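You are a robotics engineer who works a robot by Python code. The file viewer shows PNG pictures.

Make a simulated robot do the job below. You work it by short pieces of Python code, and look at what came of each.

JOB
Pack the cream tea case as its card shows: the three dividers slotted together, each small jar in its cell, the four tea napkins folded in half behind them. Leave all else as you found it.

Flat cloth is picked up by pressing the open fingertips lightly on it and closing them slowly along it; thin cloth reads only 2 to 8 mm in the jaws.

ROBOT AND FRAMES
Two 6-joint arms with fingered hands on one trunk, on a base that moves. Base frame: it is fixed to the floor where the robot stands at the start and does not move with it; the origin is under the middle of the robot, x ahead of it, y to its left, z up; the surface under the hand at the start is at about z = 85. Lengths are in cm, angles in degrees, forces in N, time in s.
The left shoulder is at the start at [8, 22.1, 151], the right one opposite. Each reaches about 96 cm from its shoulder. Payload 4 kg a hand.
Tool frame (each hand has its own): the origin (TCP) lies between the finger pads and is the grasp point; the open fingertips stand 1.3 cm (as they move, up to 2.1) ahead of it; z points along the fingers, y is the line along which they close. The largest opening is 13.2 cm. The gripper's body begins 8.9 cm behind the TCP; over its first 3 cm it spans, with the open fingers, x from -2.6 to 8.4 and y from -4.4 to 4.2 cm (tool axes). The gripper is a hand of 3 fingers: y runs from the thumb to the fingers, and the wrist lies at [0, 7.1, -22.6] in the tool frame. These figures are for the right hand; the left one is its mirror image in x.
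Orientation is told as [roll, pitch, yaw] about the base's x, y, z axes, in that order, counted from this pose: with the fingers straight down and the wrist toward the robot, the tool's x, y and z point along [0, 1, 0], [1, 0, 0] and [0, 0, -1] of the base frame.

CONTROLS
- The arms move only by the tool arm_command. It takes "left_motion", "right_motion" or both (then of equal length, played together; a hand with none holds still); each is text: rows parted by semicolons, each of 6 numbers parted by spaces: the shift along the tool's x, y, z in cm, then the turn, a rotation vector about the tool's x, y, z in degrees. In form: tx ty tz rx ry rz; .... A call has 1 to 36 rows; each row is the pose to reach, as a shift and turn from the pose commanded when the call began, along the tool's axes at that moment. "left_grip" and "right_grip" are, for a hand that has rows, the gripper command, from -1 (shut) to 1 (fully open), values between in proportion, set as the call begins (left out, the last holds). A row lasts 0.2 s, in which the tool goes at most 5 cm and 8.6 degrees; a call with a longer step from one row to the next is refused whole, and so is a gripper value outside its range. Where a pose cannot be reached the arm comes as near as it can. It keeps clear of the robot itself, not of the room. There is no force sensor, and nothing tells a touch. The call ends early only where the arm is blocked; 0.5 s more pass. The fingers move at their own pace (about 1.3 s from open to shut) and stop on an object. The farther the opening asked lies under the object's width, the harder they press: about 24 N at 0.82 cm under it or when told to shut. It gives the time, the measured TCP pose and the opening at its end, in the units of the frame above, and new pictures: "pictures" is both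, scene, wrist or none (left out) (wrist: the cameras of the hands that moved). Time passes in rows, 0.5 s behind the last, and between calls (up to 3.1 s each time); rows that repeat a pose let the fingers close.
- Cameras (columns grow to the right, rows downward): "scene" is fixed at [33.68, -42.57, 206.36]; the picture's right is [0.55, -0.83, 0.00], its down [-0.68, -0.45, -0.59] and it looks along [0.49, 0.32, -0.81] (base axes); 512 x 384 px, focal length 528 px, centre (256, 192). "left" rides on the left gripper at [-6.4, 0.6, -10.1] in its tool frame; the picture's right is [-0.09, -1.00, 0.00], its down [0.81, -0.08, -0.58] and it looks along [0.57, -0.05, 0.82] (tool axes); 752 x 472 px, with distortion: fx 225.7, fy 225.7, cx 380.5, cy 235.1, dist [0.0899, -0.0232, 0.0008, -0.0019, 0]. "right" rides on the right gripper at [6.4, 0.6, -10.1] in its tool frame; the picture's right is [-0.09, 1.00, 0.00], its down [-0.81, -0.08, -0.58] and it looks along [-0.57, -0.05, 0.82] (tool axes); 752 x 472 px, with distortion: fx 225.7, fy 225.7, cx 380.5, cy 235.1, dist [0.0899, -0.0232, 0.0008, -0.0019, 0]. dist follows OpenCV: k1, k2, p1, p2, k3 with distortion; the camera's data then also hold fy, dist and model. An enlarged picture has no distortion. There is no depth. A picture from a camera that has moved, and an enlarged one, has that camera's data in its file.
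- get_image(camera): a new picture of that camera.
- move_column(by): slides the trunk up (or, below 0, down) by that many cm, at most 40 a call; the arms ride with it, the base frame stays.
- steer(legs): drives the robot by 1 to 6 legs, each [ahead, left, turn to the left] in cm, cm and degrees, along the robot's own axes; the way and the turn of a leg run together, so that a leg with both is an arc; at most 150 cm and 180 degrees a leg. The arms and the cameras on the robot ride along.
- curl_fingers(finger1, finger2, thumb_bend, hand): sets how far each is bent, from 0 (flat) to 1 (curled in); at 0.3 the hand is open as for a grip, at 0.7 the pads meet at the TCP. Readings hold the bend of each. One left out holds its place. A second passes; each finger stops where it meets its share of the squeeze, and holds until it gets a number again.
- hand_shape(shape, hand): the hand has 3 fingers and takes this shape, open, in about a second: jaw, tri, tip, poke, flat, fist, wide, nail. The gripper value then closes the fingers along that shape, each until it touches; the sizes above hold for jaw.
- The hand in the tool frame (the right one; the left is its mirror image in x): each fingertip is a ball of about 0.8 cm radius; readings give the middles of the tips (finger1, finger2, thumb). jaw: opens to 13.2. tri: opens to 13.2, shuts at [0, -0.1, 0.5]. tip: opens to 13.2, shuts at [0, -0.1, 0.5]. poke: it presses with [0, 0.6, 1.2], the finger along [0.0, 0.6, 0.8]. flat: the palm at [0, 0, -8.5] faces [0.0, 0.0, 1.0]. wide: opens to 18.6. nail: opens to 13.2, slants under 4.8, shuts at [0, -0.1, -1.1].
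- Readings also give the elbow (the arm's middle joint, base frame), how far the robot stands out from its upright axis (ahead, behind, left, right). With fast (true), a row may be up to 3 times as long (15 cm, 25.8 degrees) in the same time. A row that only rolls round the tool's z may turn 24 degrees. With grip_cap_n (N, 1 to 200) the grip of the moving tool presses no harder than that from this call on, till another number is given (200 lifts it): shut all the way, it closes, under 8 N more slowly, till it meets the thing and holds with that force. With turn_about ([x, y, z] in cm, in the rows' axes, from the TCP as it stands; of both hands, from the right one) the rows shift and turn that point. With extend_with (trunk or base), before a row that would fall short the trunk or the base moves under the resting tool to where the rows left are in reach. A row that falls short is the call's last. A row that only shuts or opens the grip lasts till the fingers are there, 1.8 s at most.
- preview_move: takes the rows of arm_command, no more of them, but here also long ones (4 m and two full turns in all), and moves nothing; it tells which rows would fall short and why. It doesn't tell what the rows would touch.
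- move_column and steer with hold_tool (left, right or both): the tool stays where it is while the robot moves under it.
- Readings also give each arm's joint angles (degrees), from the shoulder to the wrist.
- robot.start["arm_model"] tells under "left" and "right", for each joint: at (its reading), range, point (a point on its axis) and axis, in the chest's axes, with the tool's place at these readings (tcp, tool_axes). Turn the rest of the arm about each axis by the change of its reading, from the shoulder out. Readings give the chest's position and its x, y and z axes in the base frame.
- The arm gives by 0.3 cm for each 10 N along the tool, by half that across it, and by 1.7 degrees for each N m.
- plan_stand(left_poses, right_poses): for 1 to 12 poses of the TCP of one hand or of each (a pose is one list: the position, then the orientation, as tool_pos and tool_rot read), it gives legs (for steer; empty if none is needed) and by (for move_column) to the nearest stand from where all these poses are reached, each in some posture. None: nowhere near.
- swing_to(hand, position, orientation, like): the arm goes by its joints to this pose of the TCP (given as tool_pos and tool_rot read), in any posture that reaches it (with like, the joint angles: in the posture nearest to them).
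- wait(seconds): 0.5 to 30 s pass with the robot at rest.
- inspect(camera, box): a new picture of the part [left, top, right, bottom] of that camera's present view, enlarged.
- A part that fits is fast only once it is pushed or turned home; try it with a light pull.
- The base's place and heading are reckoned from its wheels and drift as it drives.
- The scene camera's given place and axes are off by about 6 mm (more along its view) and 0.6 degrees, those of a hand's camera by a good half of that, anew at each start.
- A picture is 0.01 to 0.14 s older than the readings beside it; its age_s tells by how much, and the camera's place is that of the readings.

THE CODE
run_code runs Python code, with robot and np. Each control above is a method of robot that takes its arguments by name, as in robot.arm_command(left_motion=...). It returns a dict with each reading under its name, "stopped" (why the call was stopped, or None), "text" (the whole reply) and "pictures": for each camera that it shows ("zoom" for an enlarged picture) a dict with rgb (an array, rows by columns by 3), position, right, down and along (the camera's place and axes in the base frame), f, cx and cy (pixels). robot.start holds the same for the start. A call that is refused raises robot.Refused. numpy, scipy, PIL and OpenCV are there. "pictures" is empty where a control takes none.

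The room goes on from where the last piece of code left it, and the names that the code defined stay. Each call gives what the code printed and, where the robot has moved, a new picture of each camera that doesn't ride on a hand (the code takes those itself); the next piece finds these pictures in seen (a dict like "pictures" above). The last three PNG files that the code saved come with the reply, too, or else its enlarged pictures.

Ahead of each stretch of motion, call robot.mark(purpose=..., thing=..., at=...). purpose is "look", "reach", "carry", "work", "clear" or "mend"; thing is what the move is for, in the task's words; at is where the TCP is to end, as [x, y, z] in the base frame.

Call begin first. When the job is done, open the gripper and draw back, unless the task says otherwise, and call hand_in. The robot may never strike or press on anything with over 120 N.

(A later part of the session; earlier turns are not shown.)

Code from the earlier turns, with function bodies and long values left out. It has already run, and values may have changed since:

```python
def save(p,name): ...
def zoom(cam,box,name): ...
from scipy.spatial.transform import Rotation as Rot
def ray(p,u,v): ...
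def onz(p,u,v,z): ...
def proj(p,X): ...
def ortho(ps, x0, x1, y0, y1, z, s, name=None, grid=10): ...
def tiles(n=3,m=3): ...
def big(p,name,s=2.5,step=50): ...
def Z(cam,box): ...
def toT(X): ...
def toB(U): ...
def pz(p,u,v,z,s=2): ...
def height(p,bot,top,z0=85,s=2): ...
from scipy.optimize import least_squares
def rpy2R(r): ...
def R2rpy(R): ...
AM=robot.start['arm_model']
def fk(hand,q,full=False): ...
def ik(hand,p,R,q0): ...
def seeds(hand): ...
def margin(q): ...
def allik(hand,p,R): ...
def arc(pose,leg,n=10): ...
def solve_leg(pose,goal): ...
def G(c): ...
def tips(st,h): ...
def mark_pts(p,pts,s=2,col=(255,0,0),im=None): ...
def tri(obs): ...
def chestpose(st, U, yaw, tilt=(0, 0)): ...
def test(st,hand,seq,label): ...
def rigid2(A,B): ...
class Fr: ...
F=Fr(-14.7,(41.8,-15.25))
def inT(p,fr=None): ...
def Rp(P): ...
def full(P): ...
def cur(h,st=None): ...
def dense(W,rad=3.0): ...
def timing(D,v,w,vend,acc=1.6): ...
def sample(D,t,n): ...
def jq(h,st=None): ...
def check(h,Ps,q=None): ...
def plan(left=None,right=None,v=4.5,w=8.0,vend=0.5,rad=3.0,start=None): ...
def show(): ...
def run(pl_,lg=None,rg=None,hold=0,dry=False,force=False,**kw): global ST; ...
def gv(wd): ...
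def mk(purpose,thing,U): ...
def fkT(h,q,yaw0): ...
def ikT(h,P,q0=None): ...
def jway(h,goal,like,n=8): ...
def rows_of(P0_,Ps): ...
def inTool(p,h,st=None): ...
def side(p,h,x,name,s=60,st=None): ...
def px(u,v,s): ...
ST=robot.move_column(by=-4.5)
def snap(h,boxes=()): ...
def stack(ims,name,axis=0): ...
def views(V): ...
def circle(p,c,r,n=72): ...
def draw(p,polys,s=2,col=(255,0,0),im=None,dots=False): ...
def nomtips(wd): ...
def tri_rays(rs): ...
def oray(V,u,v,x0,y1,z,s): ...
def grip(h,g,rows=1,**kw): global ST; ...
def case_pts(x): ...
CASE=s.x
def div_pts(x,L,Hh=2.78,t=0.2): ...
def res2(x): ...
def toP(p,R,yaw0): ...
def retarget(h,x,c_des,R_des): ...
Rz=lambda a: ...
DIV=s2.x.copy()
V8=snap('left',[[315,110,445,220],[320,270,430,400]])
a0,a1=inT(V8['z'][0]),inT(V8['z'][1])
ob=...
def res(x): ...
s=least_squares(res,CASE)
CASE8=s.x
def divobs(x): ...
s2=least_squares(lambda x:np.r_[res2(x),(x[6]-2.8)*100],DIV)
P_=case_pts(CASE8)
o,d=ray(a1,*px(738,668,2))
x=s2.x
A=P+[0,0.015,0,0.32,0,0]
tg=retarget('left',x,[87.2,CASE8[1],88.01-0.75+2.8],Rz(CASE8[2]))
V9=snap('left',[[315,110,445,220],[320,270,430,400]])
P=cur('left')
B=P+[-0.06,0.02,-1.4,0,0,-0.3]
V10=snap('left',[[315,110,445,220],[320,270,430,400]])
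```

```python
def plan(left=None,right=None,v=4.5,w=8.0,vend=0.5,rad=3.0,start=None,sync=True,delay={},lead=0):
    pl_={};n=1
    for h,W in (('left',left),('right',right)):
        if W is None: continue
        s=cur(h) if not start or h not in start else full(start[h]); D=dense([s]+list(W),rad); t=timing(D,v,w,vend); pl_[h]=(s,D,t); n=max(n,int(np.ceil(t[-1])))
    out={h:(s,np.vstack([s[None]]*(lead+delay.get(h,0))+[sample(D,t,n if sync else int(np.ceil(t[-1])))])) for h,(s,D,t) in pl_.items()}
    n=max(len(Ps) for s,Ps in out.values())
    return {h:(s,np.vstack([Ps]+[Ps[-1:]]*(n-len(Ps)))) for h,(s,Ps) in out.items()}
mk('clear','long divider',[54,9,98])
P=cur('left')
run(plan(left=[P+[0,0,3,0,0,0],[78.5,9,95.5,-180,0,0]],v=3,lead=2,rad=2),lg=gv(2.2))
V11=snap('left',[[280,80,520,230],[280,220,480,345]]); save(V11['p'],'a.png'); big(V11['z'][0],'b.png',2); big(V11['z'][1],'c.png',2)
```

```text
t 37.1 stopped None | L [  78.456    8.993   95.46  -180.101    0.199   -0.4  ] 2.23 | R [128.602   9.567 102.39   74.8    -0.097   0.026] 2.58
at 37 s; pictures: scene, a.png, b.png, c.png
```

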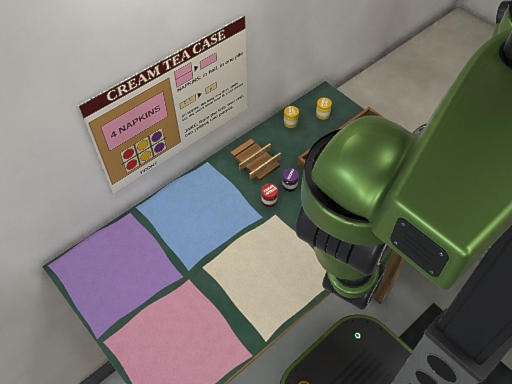

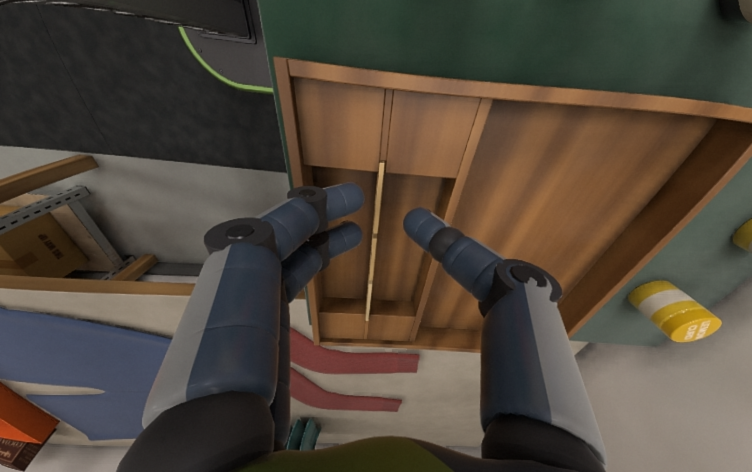

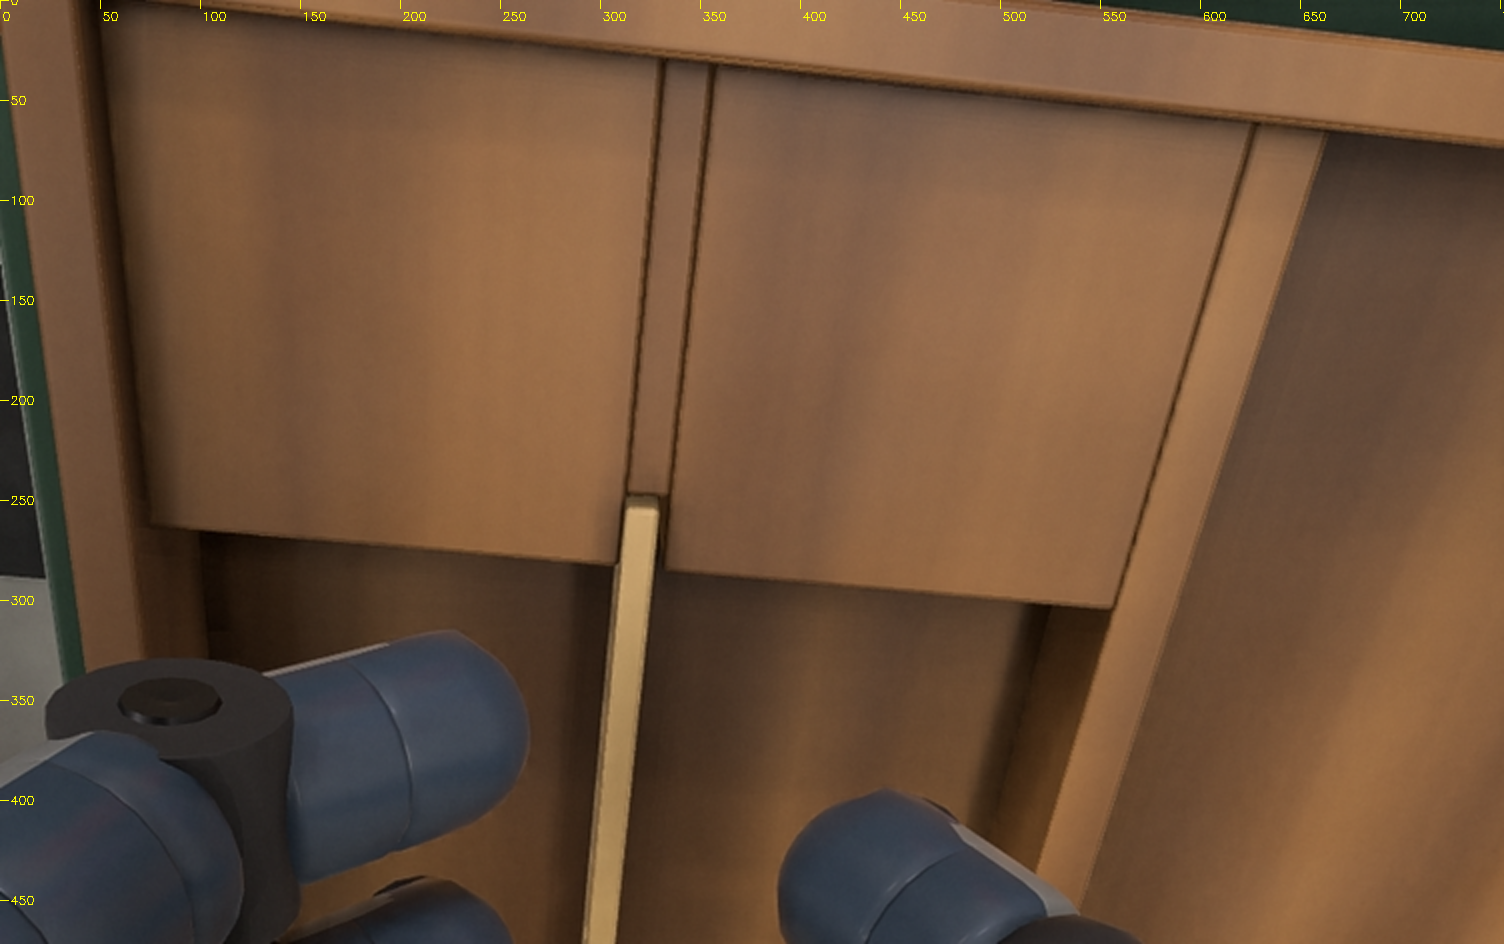

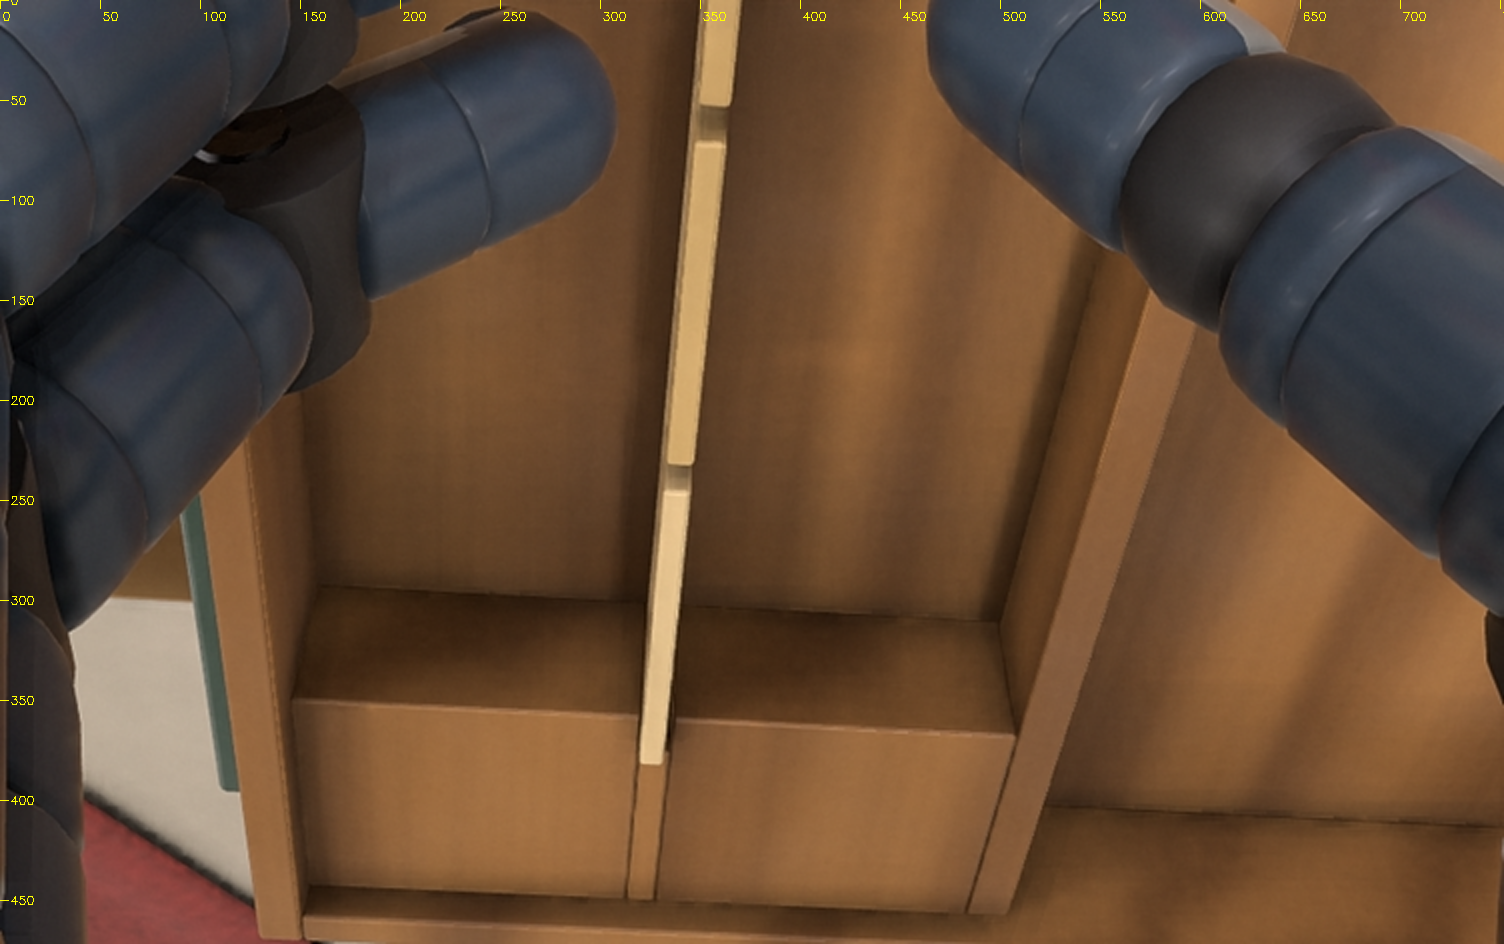

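```python
a0,a1=inT(V11['z'][0]),inT(V11['z'][1])
def model(x):
    c=x[:3]; R=Rot.from_rotvec(x[3:6],degrees=True).as_matrix(); a,b,h,g,e,du,dv,dz,l,sw,t,dy=x[6:]
    L=[(a0,(-a,-b,0),149,525),(a0,(-a,b,0),1112,609),(a0,(-a,-g,0),615,565),(a0,(-a,g,0),666,571),(a0,(-a-e,0,0),647,494),
       (a1,(a,-b,0),293,699),(a1,(a,b,0),1015,735),(a1,(a,-b,-h),321,586),(a1,(a,b,-h),1000,622),(a1,(a,g,0),675,718)]
    for p,xx,q1,q2 in [(a0,-l,(625,504),(659,507)),(a1,-3.1-sw,(700,105),(731,107)),(a1,-3.1+sw,(696,141),(726,143)),(a1,3.1-sw,(667,463),(694,465)),(a1,3.1+sw,(664,489),(690,491)),(a1,l,(640,763),(664,764))]:
        L+=[(p,(du+xx,dv-t+dy*xx,dz),*q1),(p,(du+xx,dv+t+dy*xx,dz),*q2)]
    return np.concatenate([proj(p,c+R@np.array(q))-px(u,v,2) for p,q,u,v in L])
s=least_squares(model,[87.2,9,88,0,0,0,9.1,6,2.3,.28,.9,0,0,.5,9.88,.28,.2,0]); print(s.x,s.fun.round(1))
J=s.jac; print(np.sqrt(np.diag(np.linalg.inv(J.T@J)))*0.5)
```

```text
[106.874   9.875  65.872  -0.11   -0.002  -0.123  20.738  13.539   5.222   0.699   2.068 -19.731  -1.036  22.551   9.907   0.27    0.191   0.   ] [ 0.4  0.1 -0.1 -0.1  0.1  0.3 -0.6 -0.5  0.1  0.  -0.4 -0.1  0.4  0.2 -0.4 -0.2 -0.5  0.2  1.   0.1  0.8 -0.1 -0.1 -0.2 -0.8  0.  -0.4  0.1 -0.4
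  0.   0.2  0.1 -0.1  0.2 -0.1 -0.   0.3  0.3  0.6  0.1  0.2 -0.4 -0.2 -0.4]
code40:11: RuntimeWarning: invalid value encountered in sqrt
  J=s.jac; print(np.sqrt(np.diag(np.linalg.inv(J.T@J)))*0.5)
[  nan   nan   nan 0.083 0.016 0.027   nan   nan   nan   nan   nan   nan   nan   nan   nan 0.005 0.004 0.001]
at 37 s; pictures: none, as the robot has not moved
```

```python
s=least_squares(lambda x:np.r_[model(x),(x[8]+x[13]-2.8)*100],[87.2,9,88,0,0,0,9.1,6,2.3,.28,.9,0,0,.5,9.88,.28,.2,0]); print(s.x,s.fun.round(1))
J=s.jac; print(np.sqrt(np.diag(np.linalg.inv(J.T@J)))*0.5)
FIT11=s.x
```

```text
[87.337  8.981 87.933 -0.11  -0.002 -0.123  9.173  5.989  2.31   0.309  0.915 -0.196 -0.058  0.49   9.907  0.27   0.191  0.   ] [ 0.4  0.1 -0.1 -0.1  0.1  0.3 -0.6 -0.5  0.1  0.  -0.4 -0.1  0.4  0.2 -0.4 -0.2 -0.5  0.2  1.   0.1  0.8 -0.1 -0.1 -0.2 -0.8  0.  -0.4  0.1 -0.4
  0.   0.2  0.1 -0.1  0.2 -0.1 -0.   0.3  0.3  0.6  0.1  0.2 -0.4 -0.2 -0.4  0. ]
[0.032 0.005 0.041 0.084 0.09  0.027 0.018 0.015 0.019 0.008 0.014 0.018 0.006 0.019 0.022 0.006 0.004 0.001]
at 37 s; pictures: none, as the robot has not moved
```

```python
np.set_printoptions(precision=2,suppress=True,linewidth=150)
def spheres(h,q):
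    C=np.array(ST['chest axes']).T; c=np.array(ST['chest position']); p,R,pts=fk(h,q,True)
    sh,el,wr=pts[1],pts[2],pts[4]; palm=p-11*R[:,2]; cam=p+R@np.array([6.4*(1 if h=='right' else -1),.6,-10.1]); out=[]
    for a,b,r0,r1,n in [(sh,el,8,6.5,8),(el,pts[3],6.5,5.5,3),(pts[3],wr,5,5.5,6),(wr,palm,5.5,5,4),(p-5*R[:,2],p,5.5,2.5,3),(cam,cam,2.3,2.3,1)]:
        for t in np.linspace(0,1,n): out.append(np.r_[F.T(c+C@(a+(b-a)*t)),r0+(r1-r0)*t])
    return np.array(out)
def qpath(h,Ps,q=None):
    q=jq(h) if q is None else q; out=[]
    for P in Ps: q,e=ikT(h,P,q); out.append(q)
    return out
def gap(pl_):
    n=len(next(iter(pl_.values()))[1]); Q={h:(qpath(h,pl_[h][1]) if h in pl_ else [jq(h)]*n) for h in ('left','right')}; g=[]
    for a,b in zip(Q['left'],Q['right']):
        A,B=spheres('left',a),spheres('right',b); g.append((np.linalg.norm(A[:,None,:3]-B[None,:,:3],axis=2)-A[:,None,3]-B[None,:,3]).min())
    return np.round(g,1)
def az(h,U):
    C=np.array(ST['chest axes']).T; s=F.T(np.array(ST['chest position'])+C@np.array(AM[h]['point'][1])); return np.degrees(np.arctan2(-(U[0]-s[0]),U[1]-s[1]))
def rel(h,U,r): return list(U)+[az(h,U)+r]
p=plan(left=[[70,9,98,-180],[53,9,98,-180]],right=[rel('right',[108,28,102],150),rel('right',[80,37,100],158),[67.2,39.7,96,179],[67.1,39.8,92,180]],sync=False,rad=6)
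print(gap(p)); run(p,dry=True)
```

```text
[ 1.2  2.4  4.6  7.4 10.5 13.3 15.3 16.4 16.7 16.1 15.6 15.2 14.7 14.1 13.5 11.9 10.6  9.8  9.8  9.8]
left 20 {'margin': np.float64(10.5), 'err': np.float64(0.0), 'jump': 8, 'q': array([ -57.,  -23.,  136.,  -33.,  -88., -130.])}
right 20 {'margin': np.float64(8.8), 'err': np.float64(0.0), 'jump': 5, 'q': array([ -15.,    9.,   95.,  -11.,  -65., -163.])}
every row is in reach
left fingertips at the last pose, as now bent (base frame): [[93.7, -21.6, 97.5], [96.0, -22.2, 97.5], [95.9, -18.1, 97.6]]
right fingertips at the last pose, as now bent (base frame): [[117.5, 3.9, 91.4], [115.2, 4.5, 91.4], [117.4, 8.4, 91.5]]
at 37 s; pictures: scene
```

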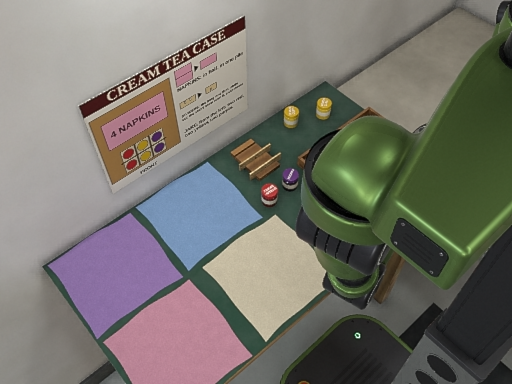

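```python
p=plan(left=[[70,9,98,-180],[53,9,98,-180]],right=[rel('right',[108,28,102],150),rel('right',[80,37,100],158),[67.2,39.7,96,179],[67.1,39.7,91.5,180]],sync=False,rad=6,delay={'right':2})
mk('reach','short divider',[67.0,39.6,87.95])
run(p,rg=gv(1.8))
W1=snap('right',[[300,100,470,290],[300,190,470,330]]); save(W1['p'],'a.png')
L1=snap('left',[[150,150,450,340]]); save(L1['p'],'c.png')
ortho(views(W1),55,75,35,51,88.15,50,'b.png',grid=1);
print(inTool(W1['p'],'right')['position'])
```

```text
t 42.6 stopped None | L [  52.99    9.03   98.09 -180.     -0.2    -0.1 ] 2.23 | R [ 67.13  39.71  91.39 179.9   -0.1   -0.2 ] 1.77
[  6.47   0.56 -10.15]
at 43 s; pictures: scene, a.png, c.png, b.png
```

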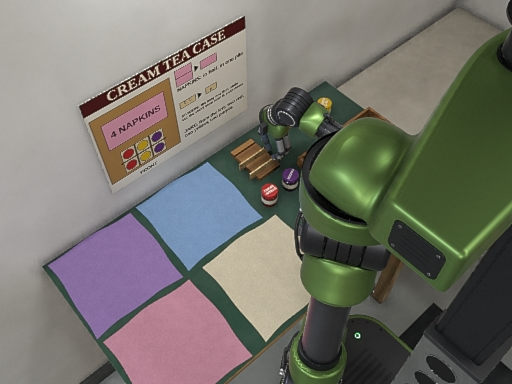

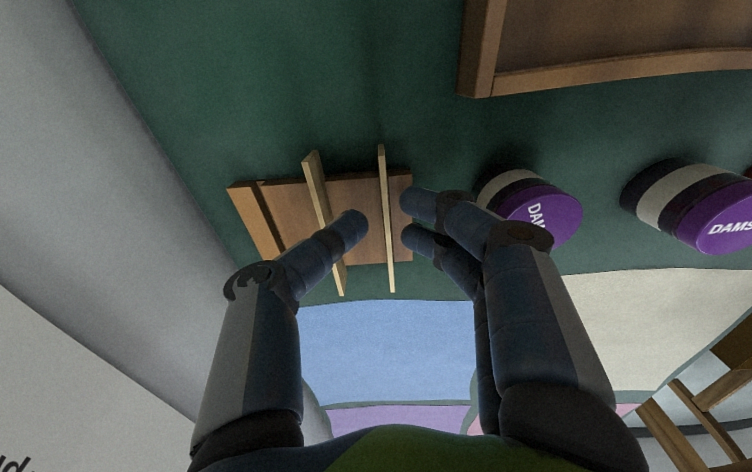

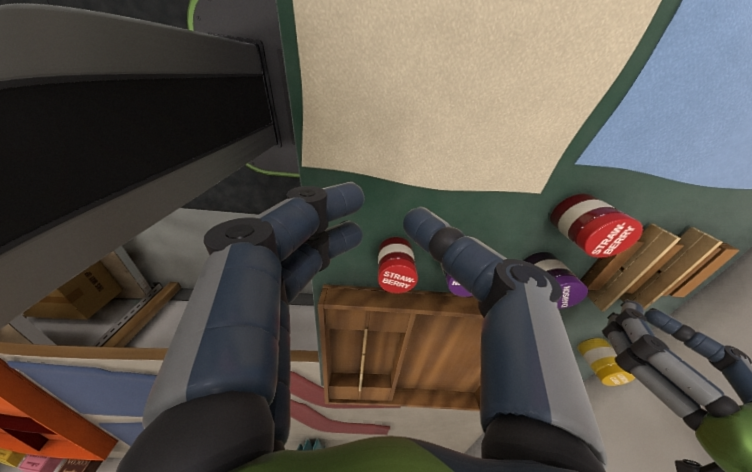

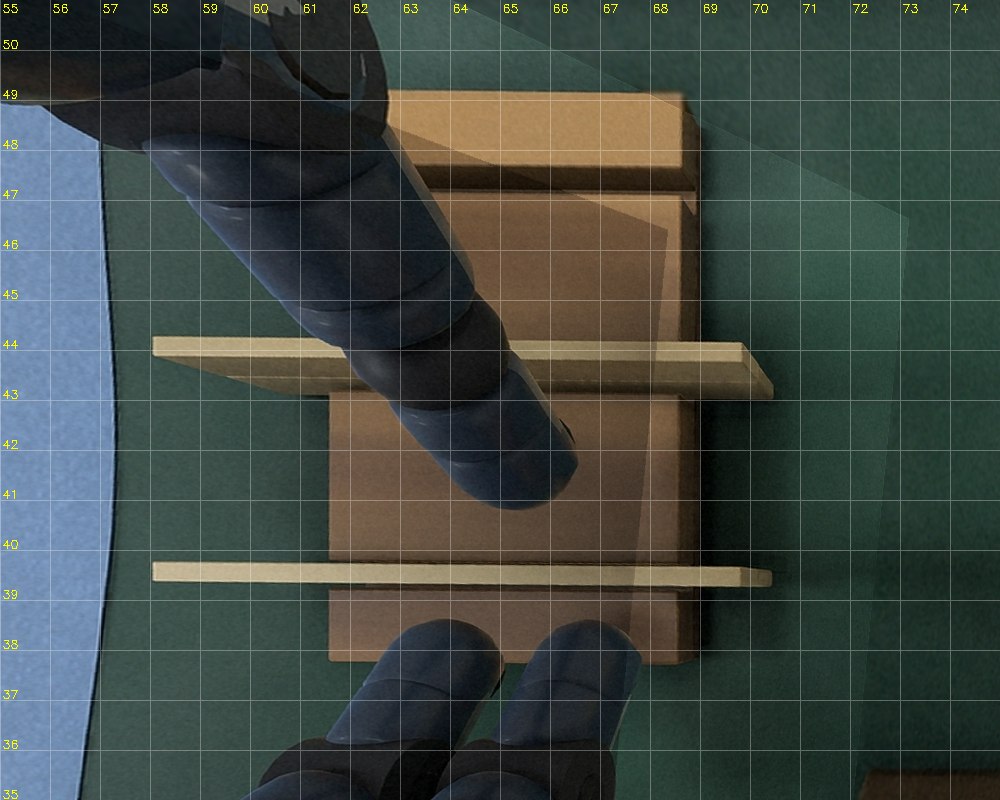

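```python
run(plan(right=[[66.95,39.48,87.95,179.7,0,0]],v=1.6))
grip('right',-1,grip_cap_n=10)
W2=snap('right',[[300,100,470,290]])
mk('carry','short divider',[84.05,5.95,88.3])
run(plan(right=[[66.95,39.48,90.0,179.7,0,0],[67.3,39.0,93.5,179,-2,0]],v=2.2,rad=1))
W3=snap('right',[[310,130,440,240],[320,230,450,360]]); stack([W2['z'][0],W3['p']],'a.png'); stack(W3['z'],'b.png')
```

```text
t 43.7 stopped None | L [  53.      9.03   98.08 -180.     -0.2    -0.1 ] 2.23 | R [ 66.95  39.51  88.   179.9    0.1    0.1 ] 1.77
t 45.1 stopped None | L [  53.      9.04   98.08 -180.     -0.2    -0.1 ] 2.23 | R [ 67.    39.53  87.97 179.9    0.1    0.1 ] 0.21
[[1.19, 0.81, 0.46], [-1.18, 0.82, 0.52], [0.01, -0.82, 0.29]]
t 46.4 stopped None | L [  53.      9.03   98.08 -180.     -0.2    -0.1 ] 2.23 | R [ 67.31  38.96  93.55 179.1   -1.9   -0.17] 0.14
at 46 s; pictures: scene, a.png, b.png
```

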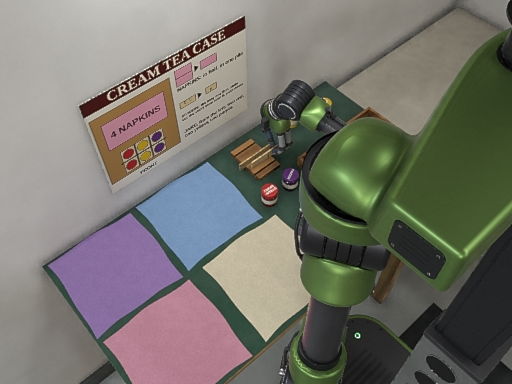

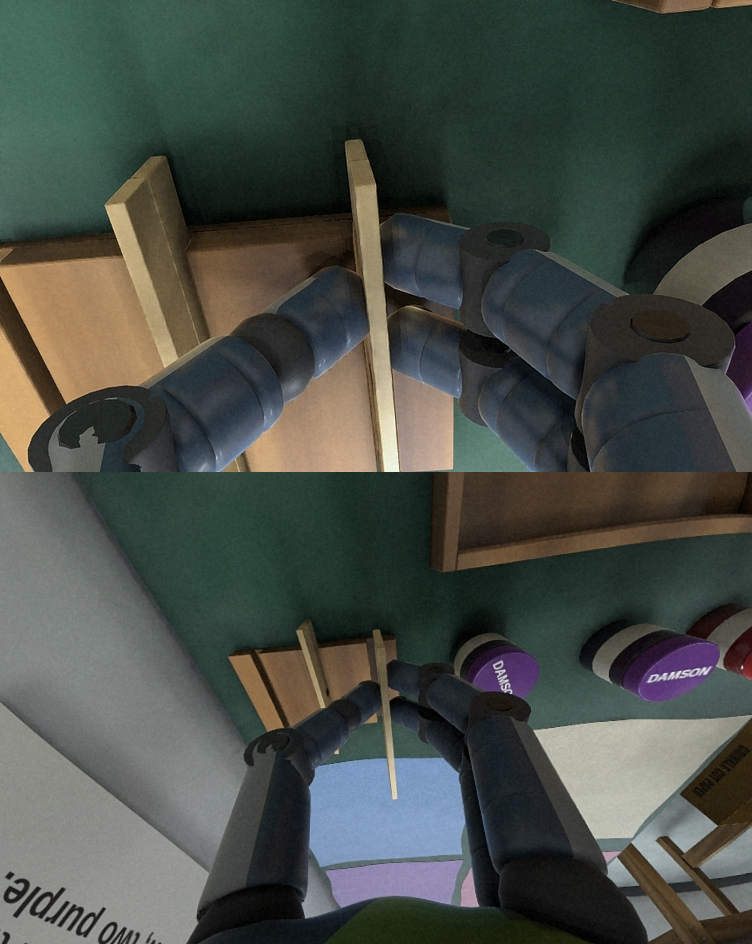

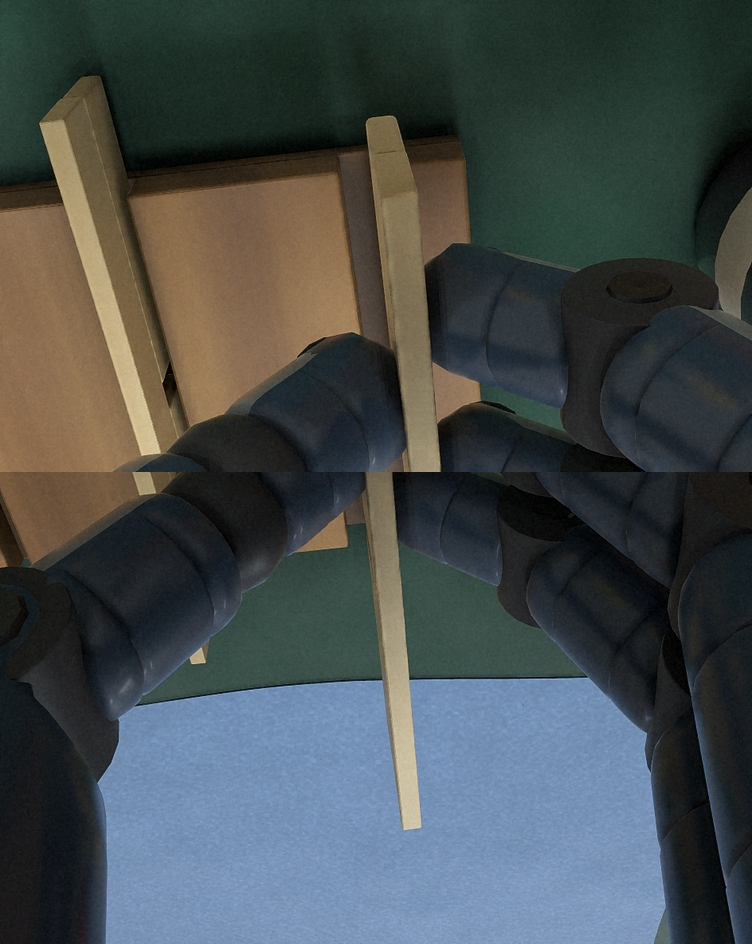

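```python
np.set_printoptions(precision=3,suppress=True,linewidth=150)
def fit_short(W,ob,prior):
    # tool frame; the divider's own axes: x along (toward the camera), y across, z down; origin at the top edge's middle
    zs=[inTool(z,'right',W['st']) for z in W['z']]
    def f(x):
        R=Rot.from_rotvec(x[3:6],degrees=True).as_matrix(); l,t,H=5.9,x[6],2.8
        pts=dict(nb0=(l,-t,H),nb1=(l,t,H),nt0=(l,-t,0),nt1=(l,t,0),ft0=(-l,-t,0),ft1=(-l,t,0))
        r=[proj(zs[i],x[:3]+R@np.array(pts[k]))-np.array([u,v]) for k,(i,u,v) in ob.items()]
        return np.concatenate(r+[[(x[0]-prior[0])/0.15,(x[2]-prior[1])/0.1,x[4]/0.7]])
    s=least_squares(f,[prior[0],0,prior[1],0,0,0,.19]); print(s.x,s.fun.round(1)); return s.x
SH=fit_short(W3,dict(nb0=(0,365,119),nb1=(0,396,116),nt0=(0,382,196),nt1=(0,418,193),ft0=(1,403,357),ft1=(1,423,356)),(63.94-67.0,87.97-88.15))
def tool_for(SH,c,yaw):
    Rd=Rp(full([0,0,0,yaw])); R=Rd@Rot.from_rotvec(SH[3:6],degrees=True).as_matrix().T
    return toP(np.array(c)-R@SH[:3],R,yaw)
tg=tool_for(SH,[84.04,8.98,88.45+0.5+2.8],89.85); print(tg)
p=plan(right=[[70,33,96,155,0,0],[82,10,95.5,97,0,5],tg],rad=4)
print(gap(p)); run(p,dry=True)
```

```text
[-3.17   0.19  -0.105  5.087  0.058  0.15   0.196] [ 0.5  0.2 -0.4 -0.5 -0.4  0.8  0.4 -0.7  0.5  0.9 -0.5 -0.7 -0.7  0.8  0.1]
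[84.219  5.81  91.625 90.     0.065  5.087]
[ 9.8  9.7  9.5  9.3  9.4  9.6  9.8 10.4 11.  11.7 12.7 13.8 14.6 15.2 15.5]
right 15 {'margin': np.float64(10.9), 'err': np.float64(0.0), 'jump': 7, 'q': array([  2., -36., 134., -35., -95., -95.])}
every row is in reach
right fingertips at the last pose, as now bent (base frame): [[123.4, -32.0, 91.1], [124.0, -29.6, 91.1], [125.3, -31.2, 91.0]]
at 46 s; pictures: scene
```

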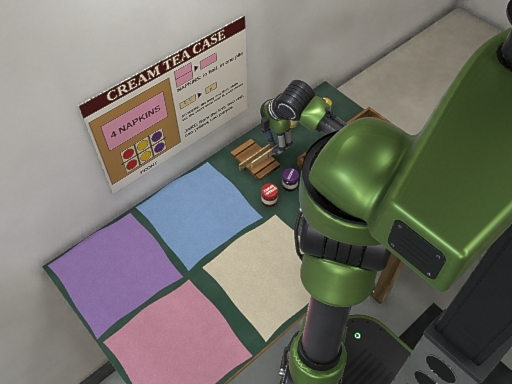

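```python
run(p)
W4=snap('right',[[310,110,440,220],[320,215,450,345]]); save(W4['p'],'a.png'); big(W4['z'][0],'b.png',2); big(W4['z'][1],'c.png',2)
L2=snap('left',[[310,310,430,400]])
```

```text
t 50.1 stopped None | L [  53.046    9.026   98.08  -180.      -0.2     -0.   ] 2.23 | R [84.06   5.718 91.57  89.805 -0.082  5.2  ] 0.14
at 50 s; pictures: scene, a.png, b.png, c.png
```

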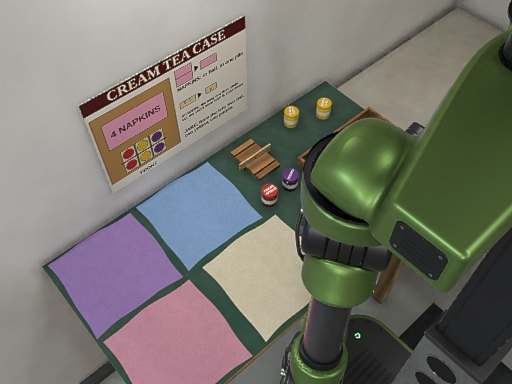

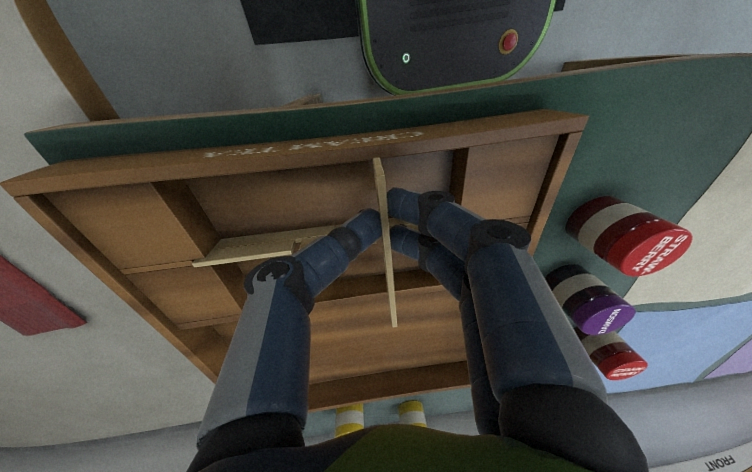

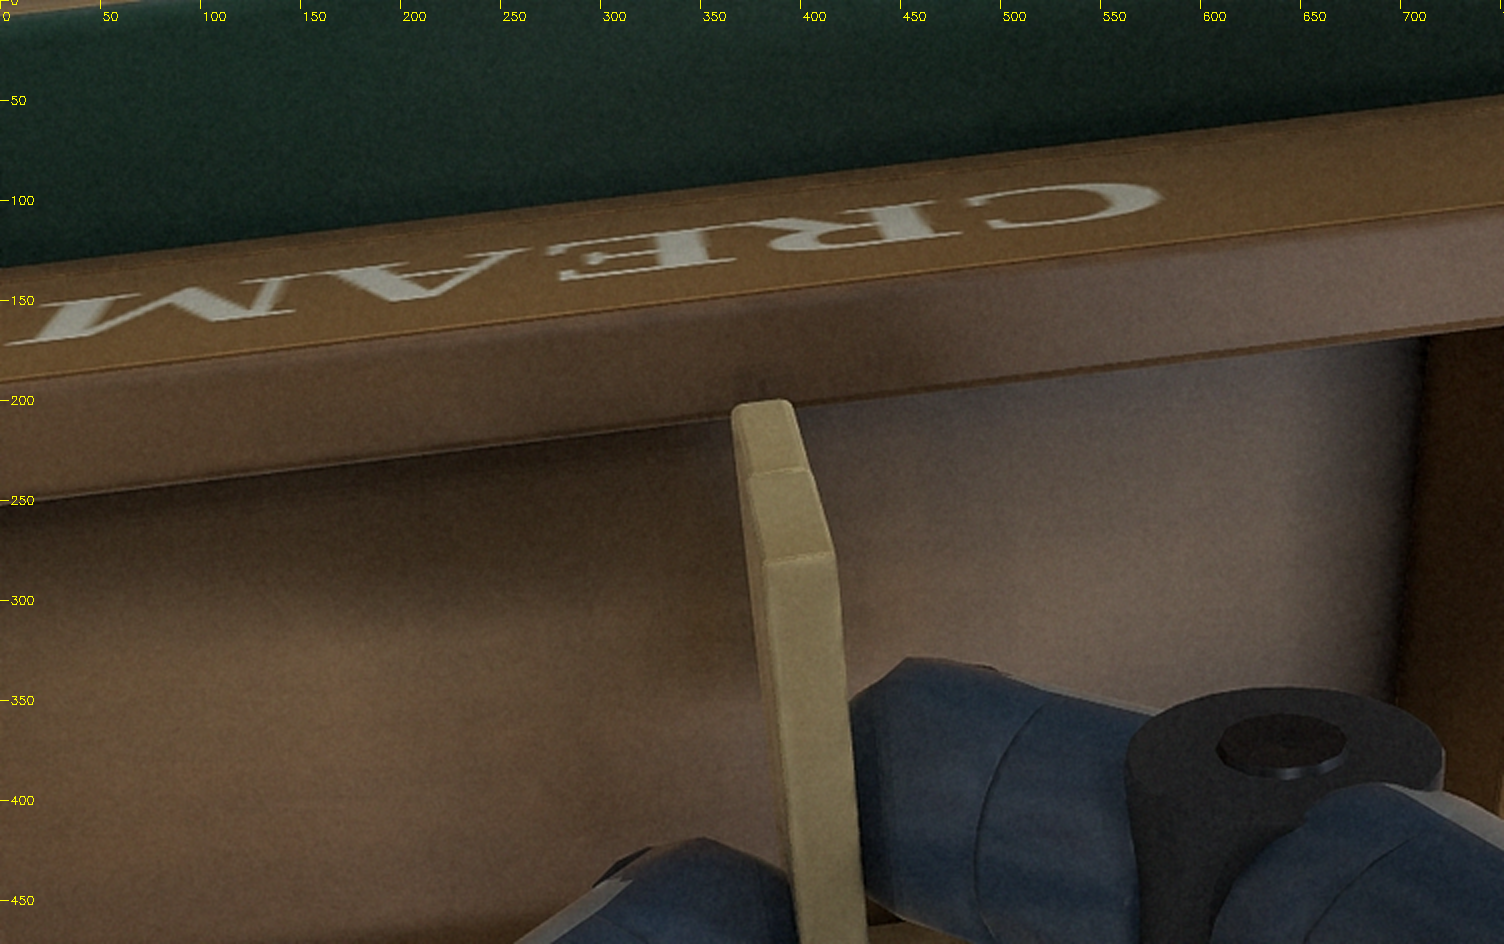

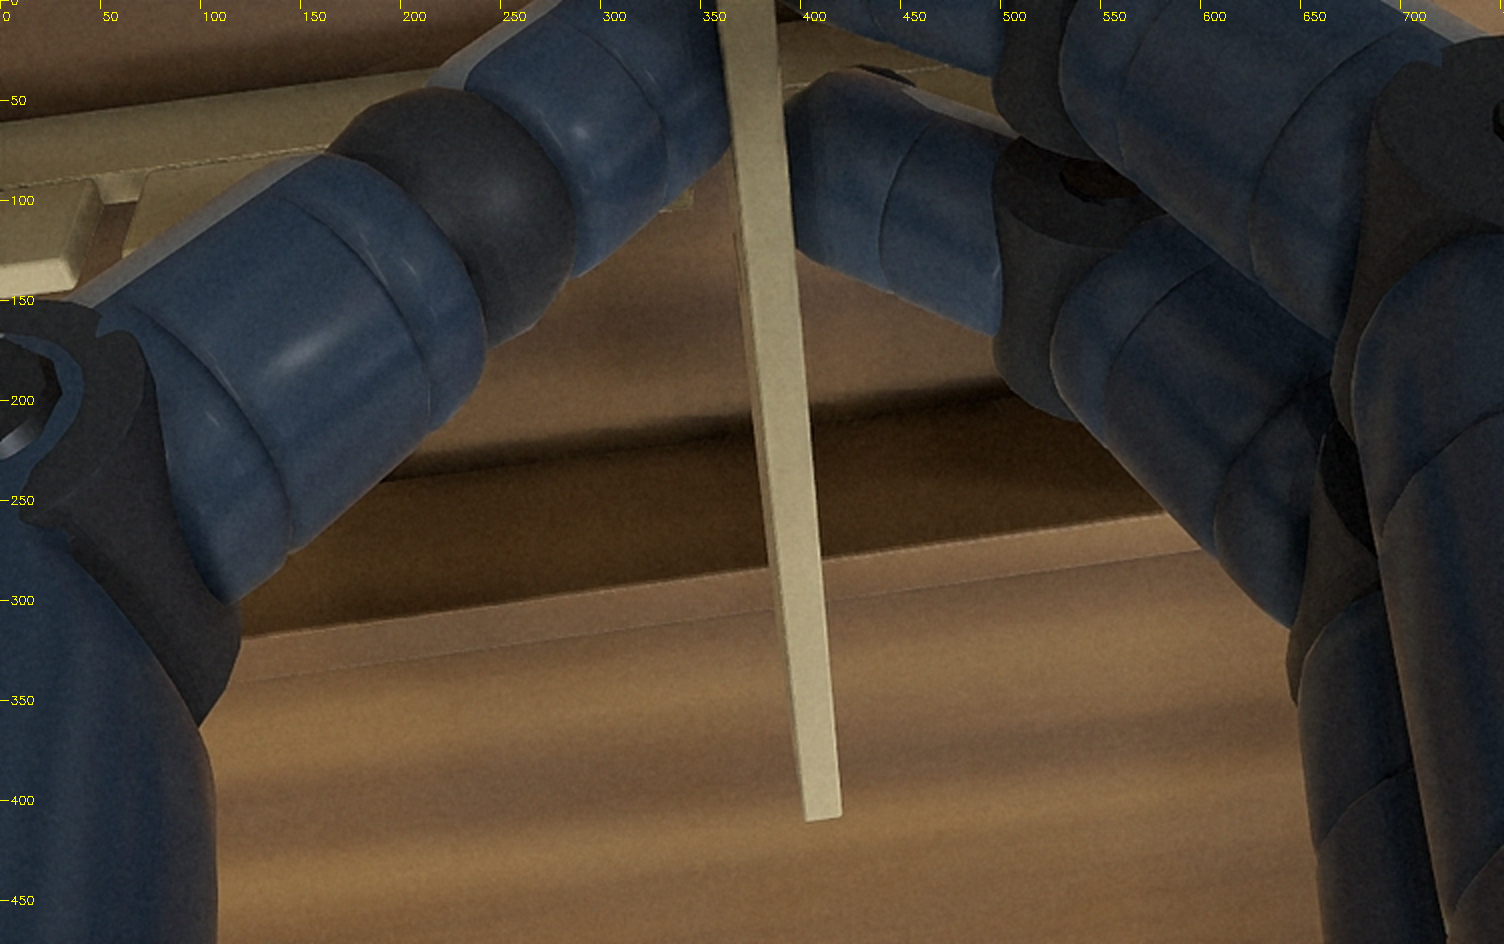

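```python
big(L2['z'][0],'a.png',2)
b0,b1=inT(W4['z'][0]),inT(W4['z'][1])
oz=lambda p,u,v,z,s=2: onz(p,*px(u,v,s),z)
def held(SH,pts,st=None):
    P=cur('right',st); R=Rot.from_rotvec(SH[3:6],degrees=True).as_matrix(); return np.array([P[:3]+Rp(P)@(SH[:3]+R@np.array(q)) for q in pts])
def heldcam(SH,W,pts):
    return held(SH,pts,W['st'])
print('held ends bottom',held(SH,[(5.9,0,2.8),(0,0,2.8),(-5.9,0,2.8)]))
for z in [88.3,88.45,88.6]:
    print(z,'wall inner',oz(b0,0,505,z),oz(b0,730,419,z),oz(b0,1500,325,z),'tooth',oz(b1,693,207,z),oz(b1,77,288,z),'part',oz(b1,245,637,z-.5),oz(b1,1160,514,z-.5))
print('near bottom',oz(b0,762,402,88.87))
W4['z']+=[Z('right',[150,170,330,290]),Z('right',[430,110,590,250])]
stack([ortho(views(W4),70,105,0,17,z,50,grid=1) for z in (88.45,)],'b.png')
```

```text
held ends bottom [[83.851  2.981 88.903]
 [83.886  8.881 88.886]
 [83.921 14.781 88.869]]
88.3 wall inner [88.887  3.271 88.3  ] [84.004  3.315 88.3  ] [78.761  3.34  88.3  ] tooth [84.399  9.365 88.3  ] [90.595  9.345 88.3  ] part [90.558 15.361 87.8  ] [79.152 15.427 87.8  ]
88.45 wall inner [88.836  3.227 88.45 ] [84.009  3.27  88.45 ] [78.824  3.296 88.45 ] tooth [84.399  9.253 88.45 ] [90.526  9.233 88.45 ] part [90.491 15.188 87.95 ] [79.208 15.253 87.95 ]
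88.6 wall inner [88.786  3.183 88.6  ] [84.013  3.226 88.6  ] [78.887  3.251 88.6  ] tooth [84.399  9.141 88.6  ] [90.456  9.121 88.6  ] part [90.425 15.015 88.1  ] [79.264 15.08  88.1  ]
near bottom [83.804  3.065 88.87 ]
at 50 s; pictures: a.png, b.png
```

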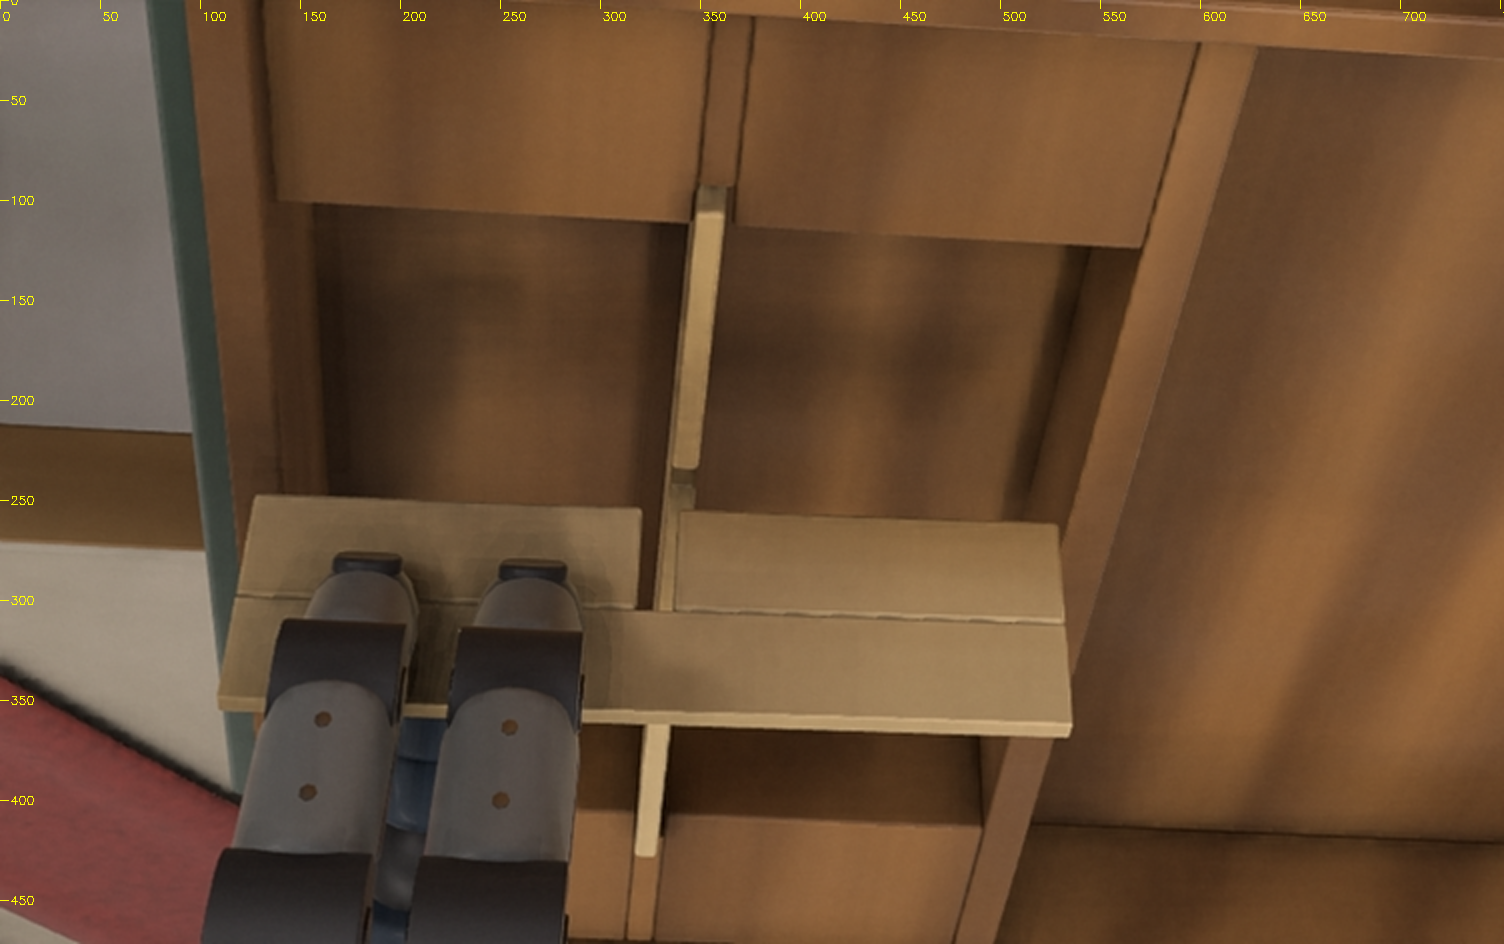

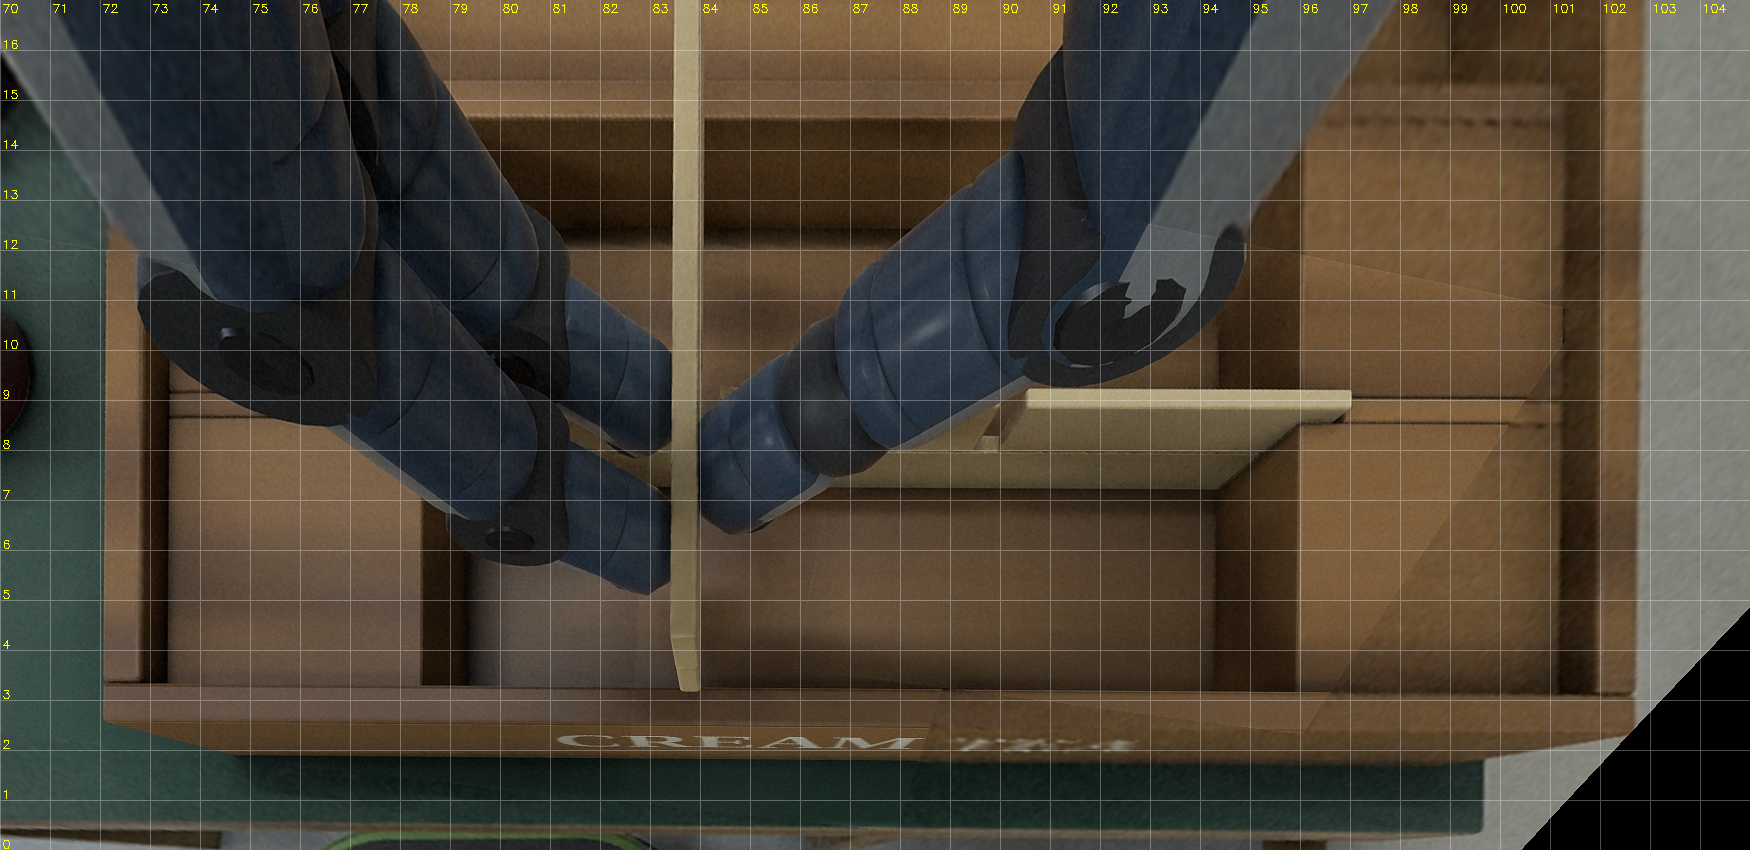

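```python
P=cur('right'); A=P+[0.29,0.33,-0.3,0,0,0]
run({'right':(P,np.array([(P+A)/2,A]))})
def chk():
    W=snap('right',[[330,125,420,190],[335,215,425,280]]); L=snap('left',[[322,335,412,392]])
    return W,L
W5,L5=chk()
big(W5['z'][0],'a.png',1.5); big(W5['z'][1],'b.png',1.5); big(L5['z'][0],'c.png',2)
```

```text
t 51.8 stopped None | L [  53.039    9.014   98.08  -180.      -0.2     -0.   ] 2.23 | R [84.306  6.082 91.24  89.8    0.018  5.2  ] 0.14
at 52 s; pictures: scene, a.png, b.png, c.png
```

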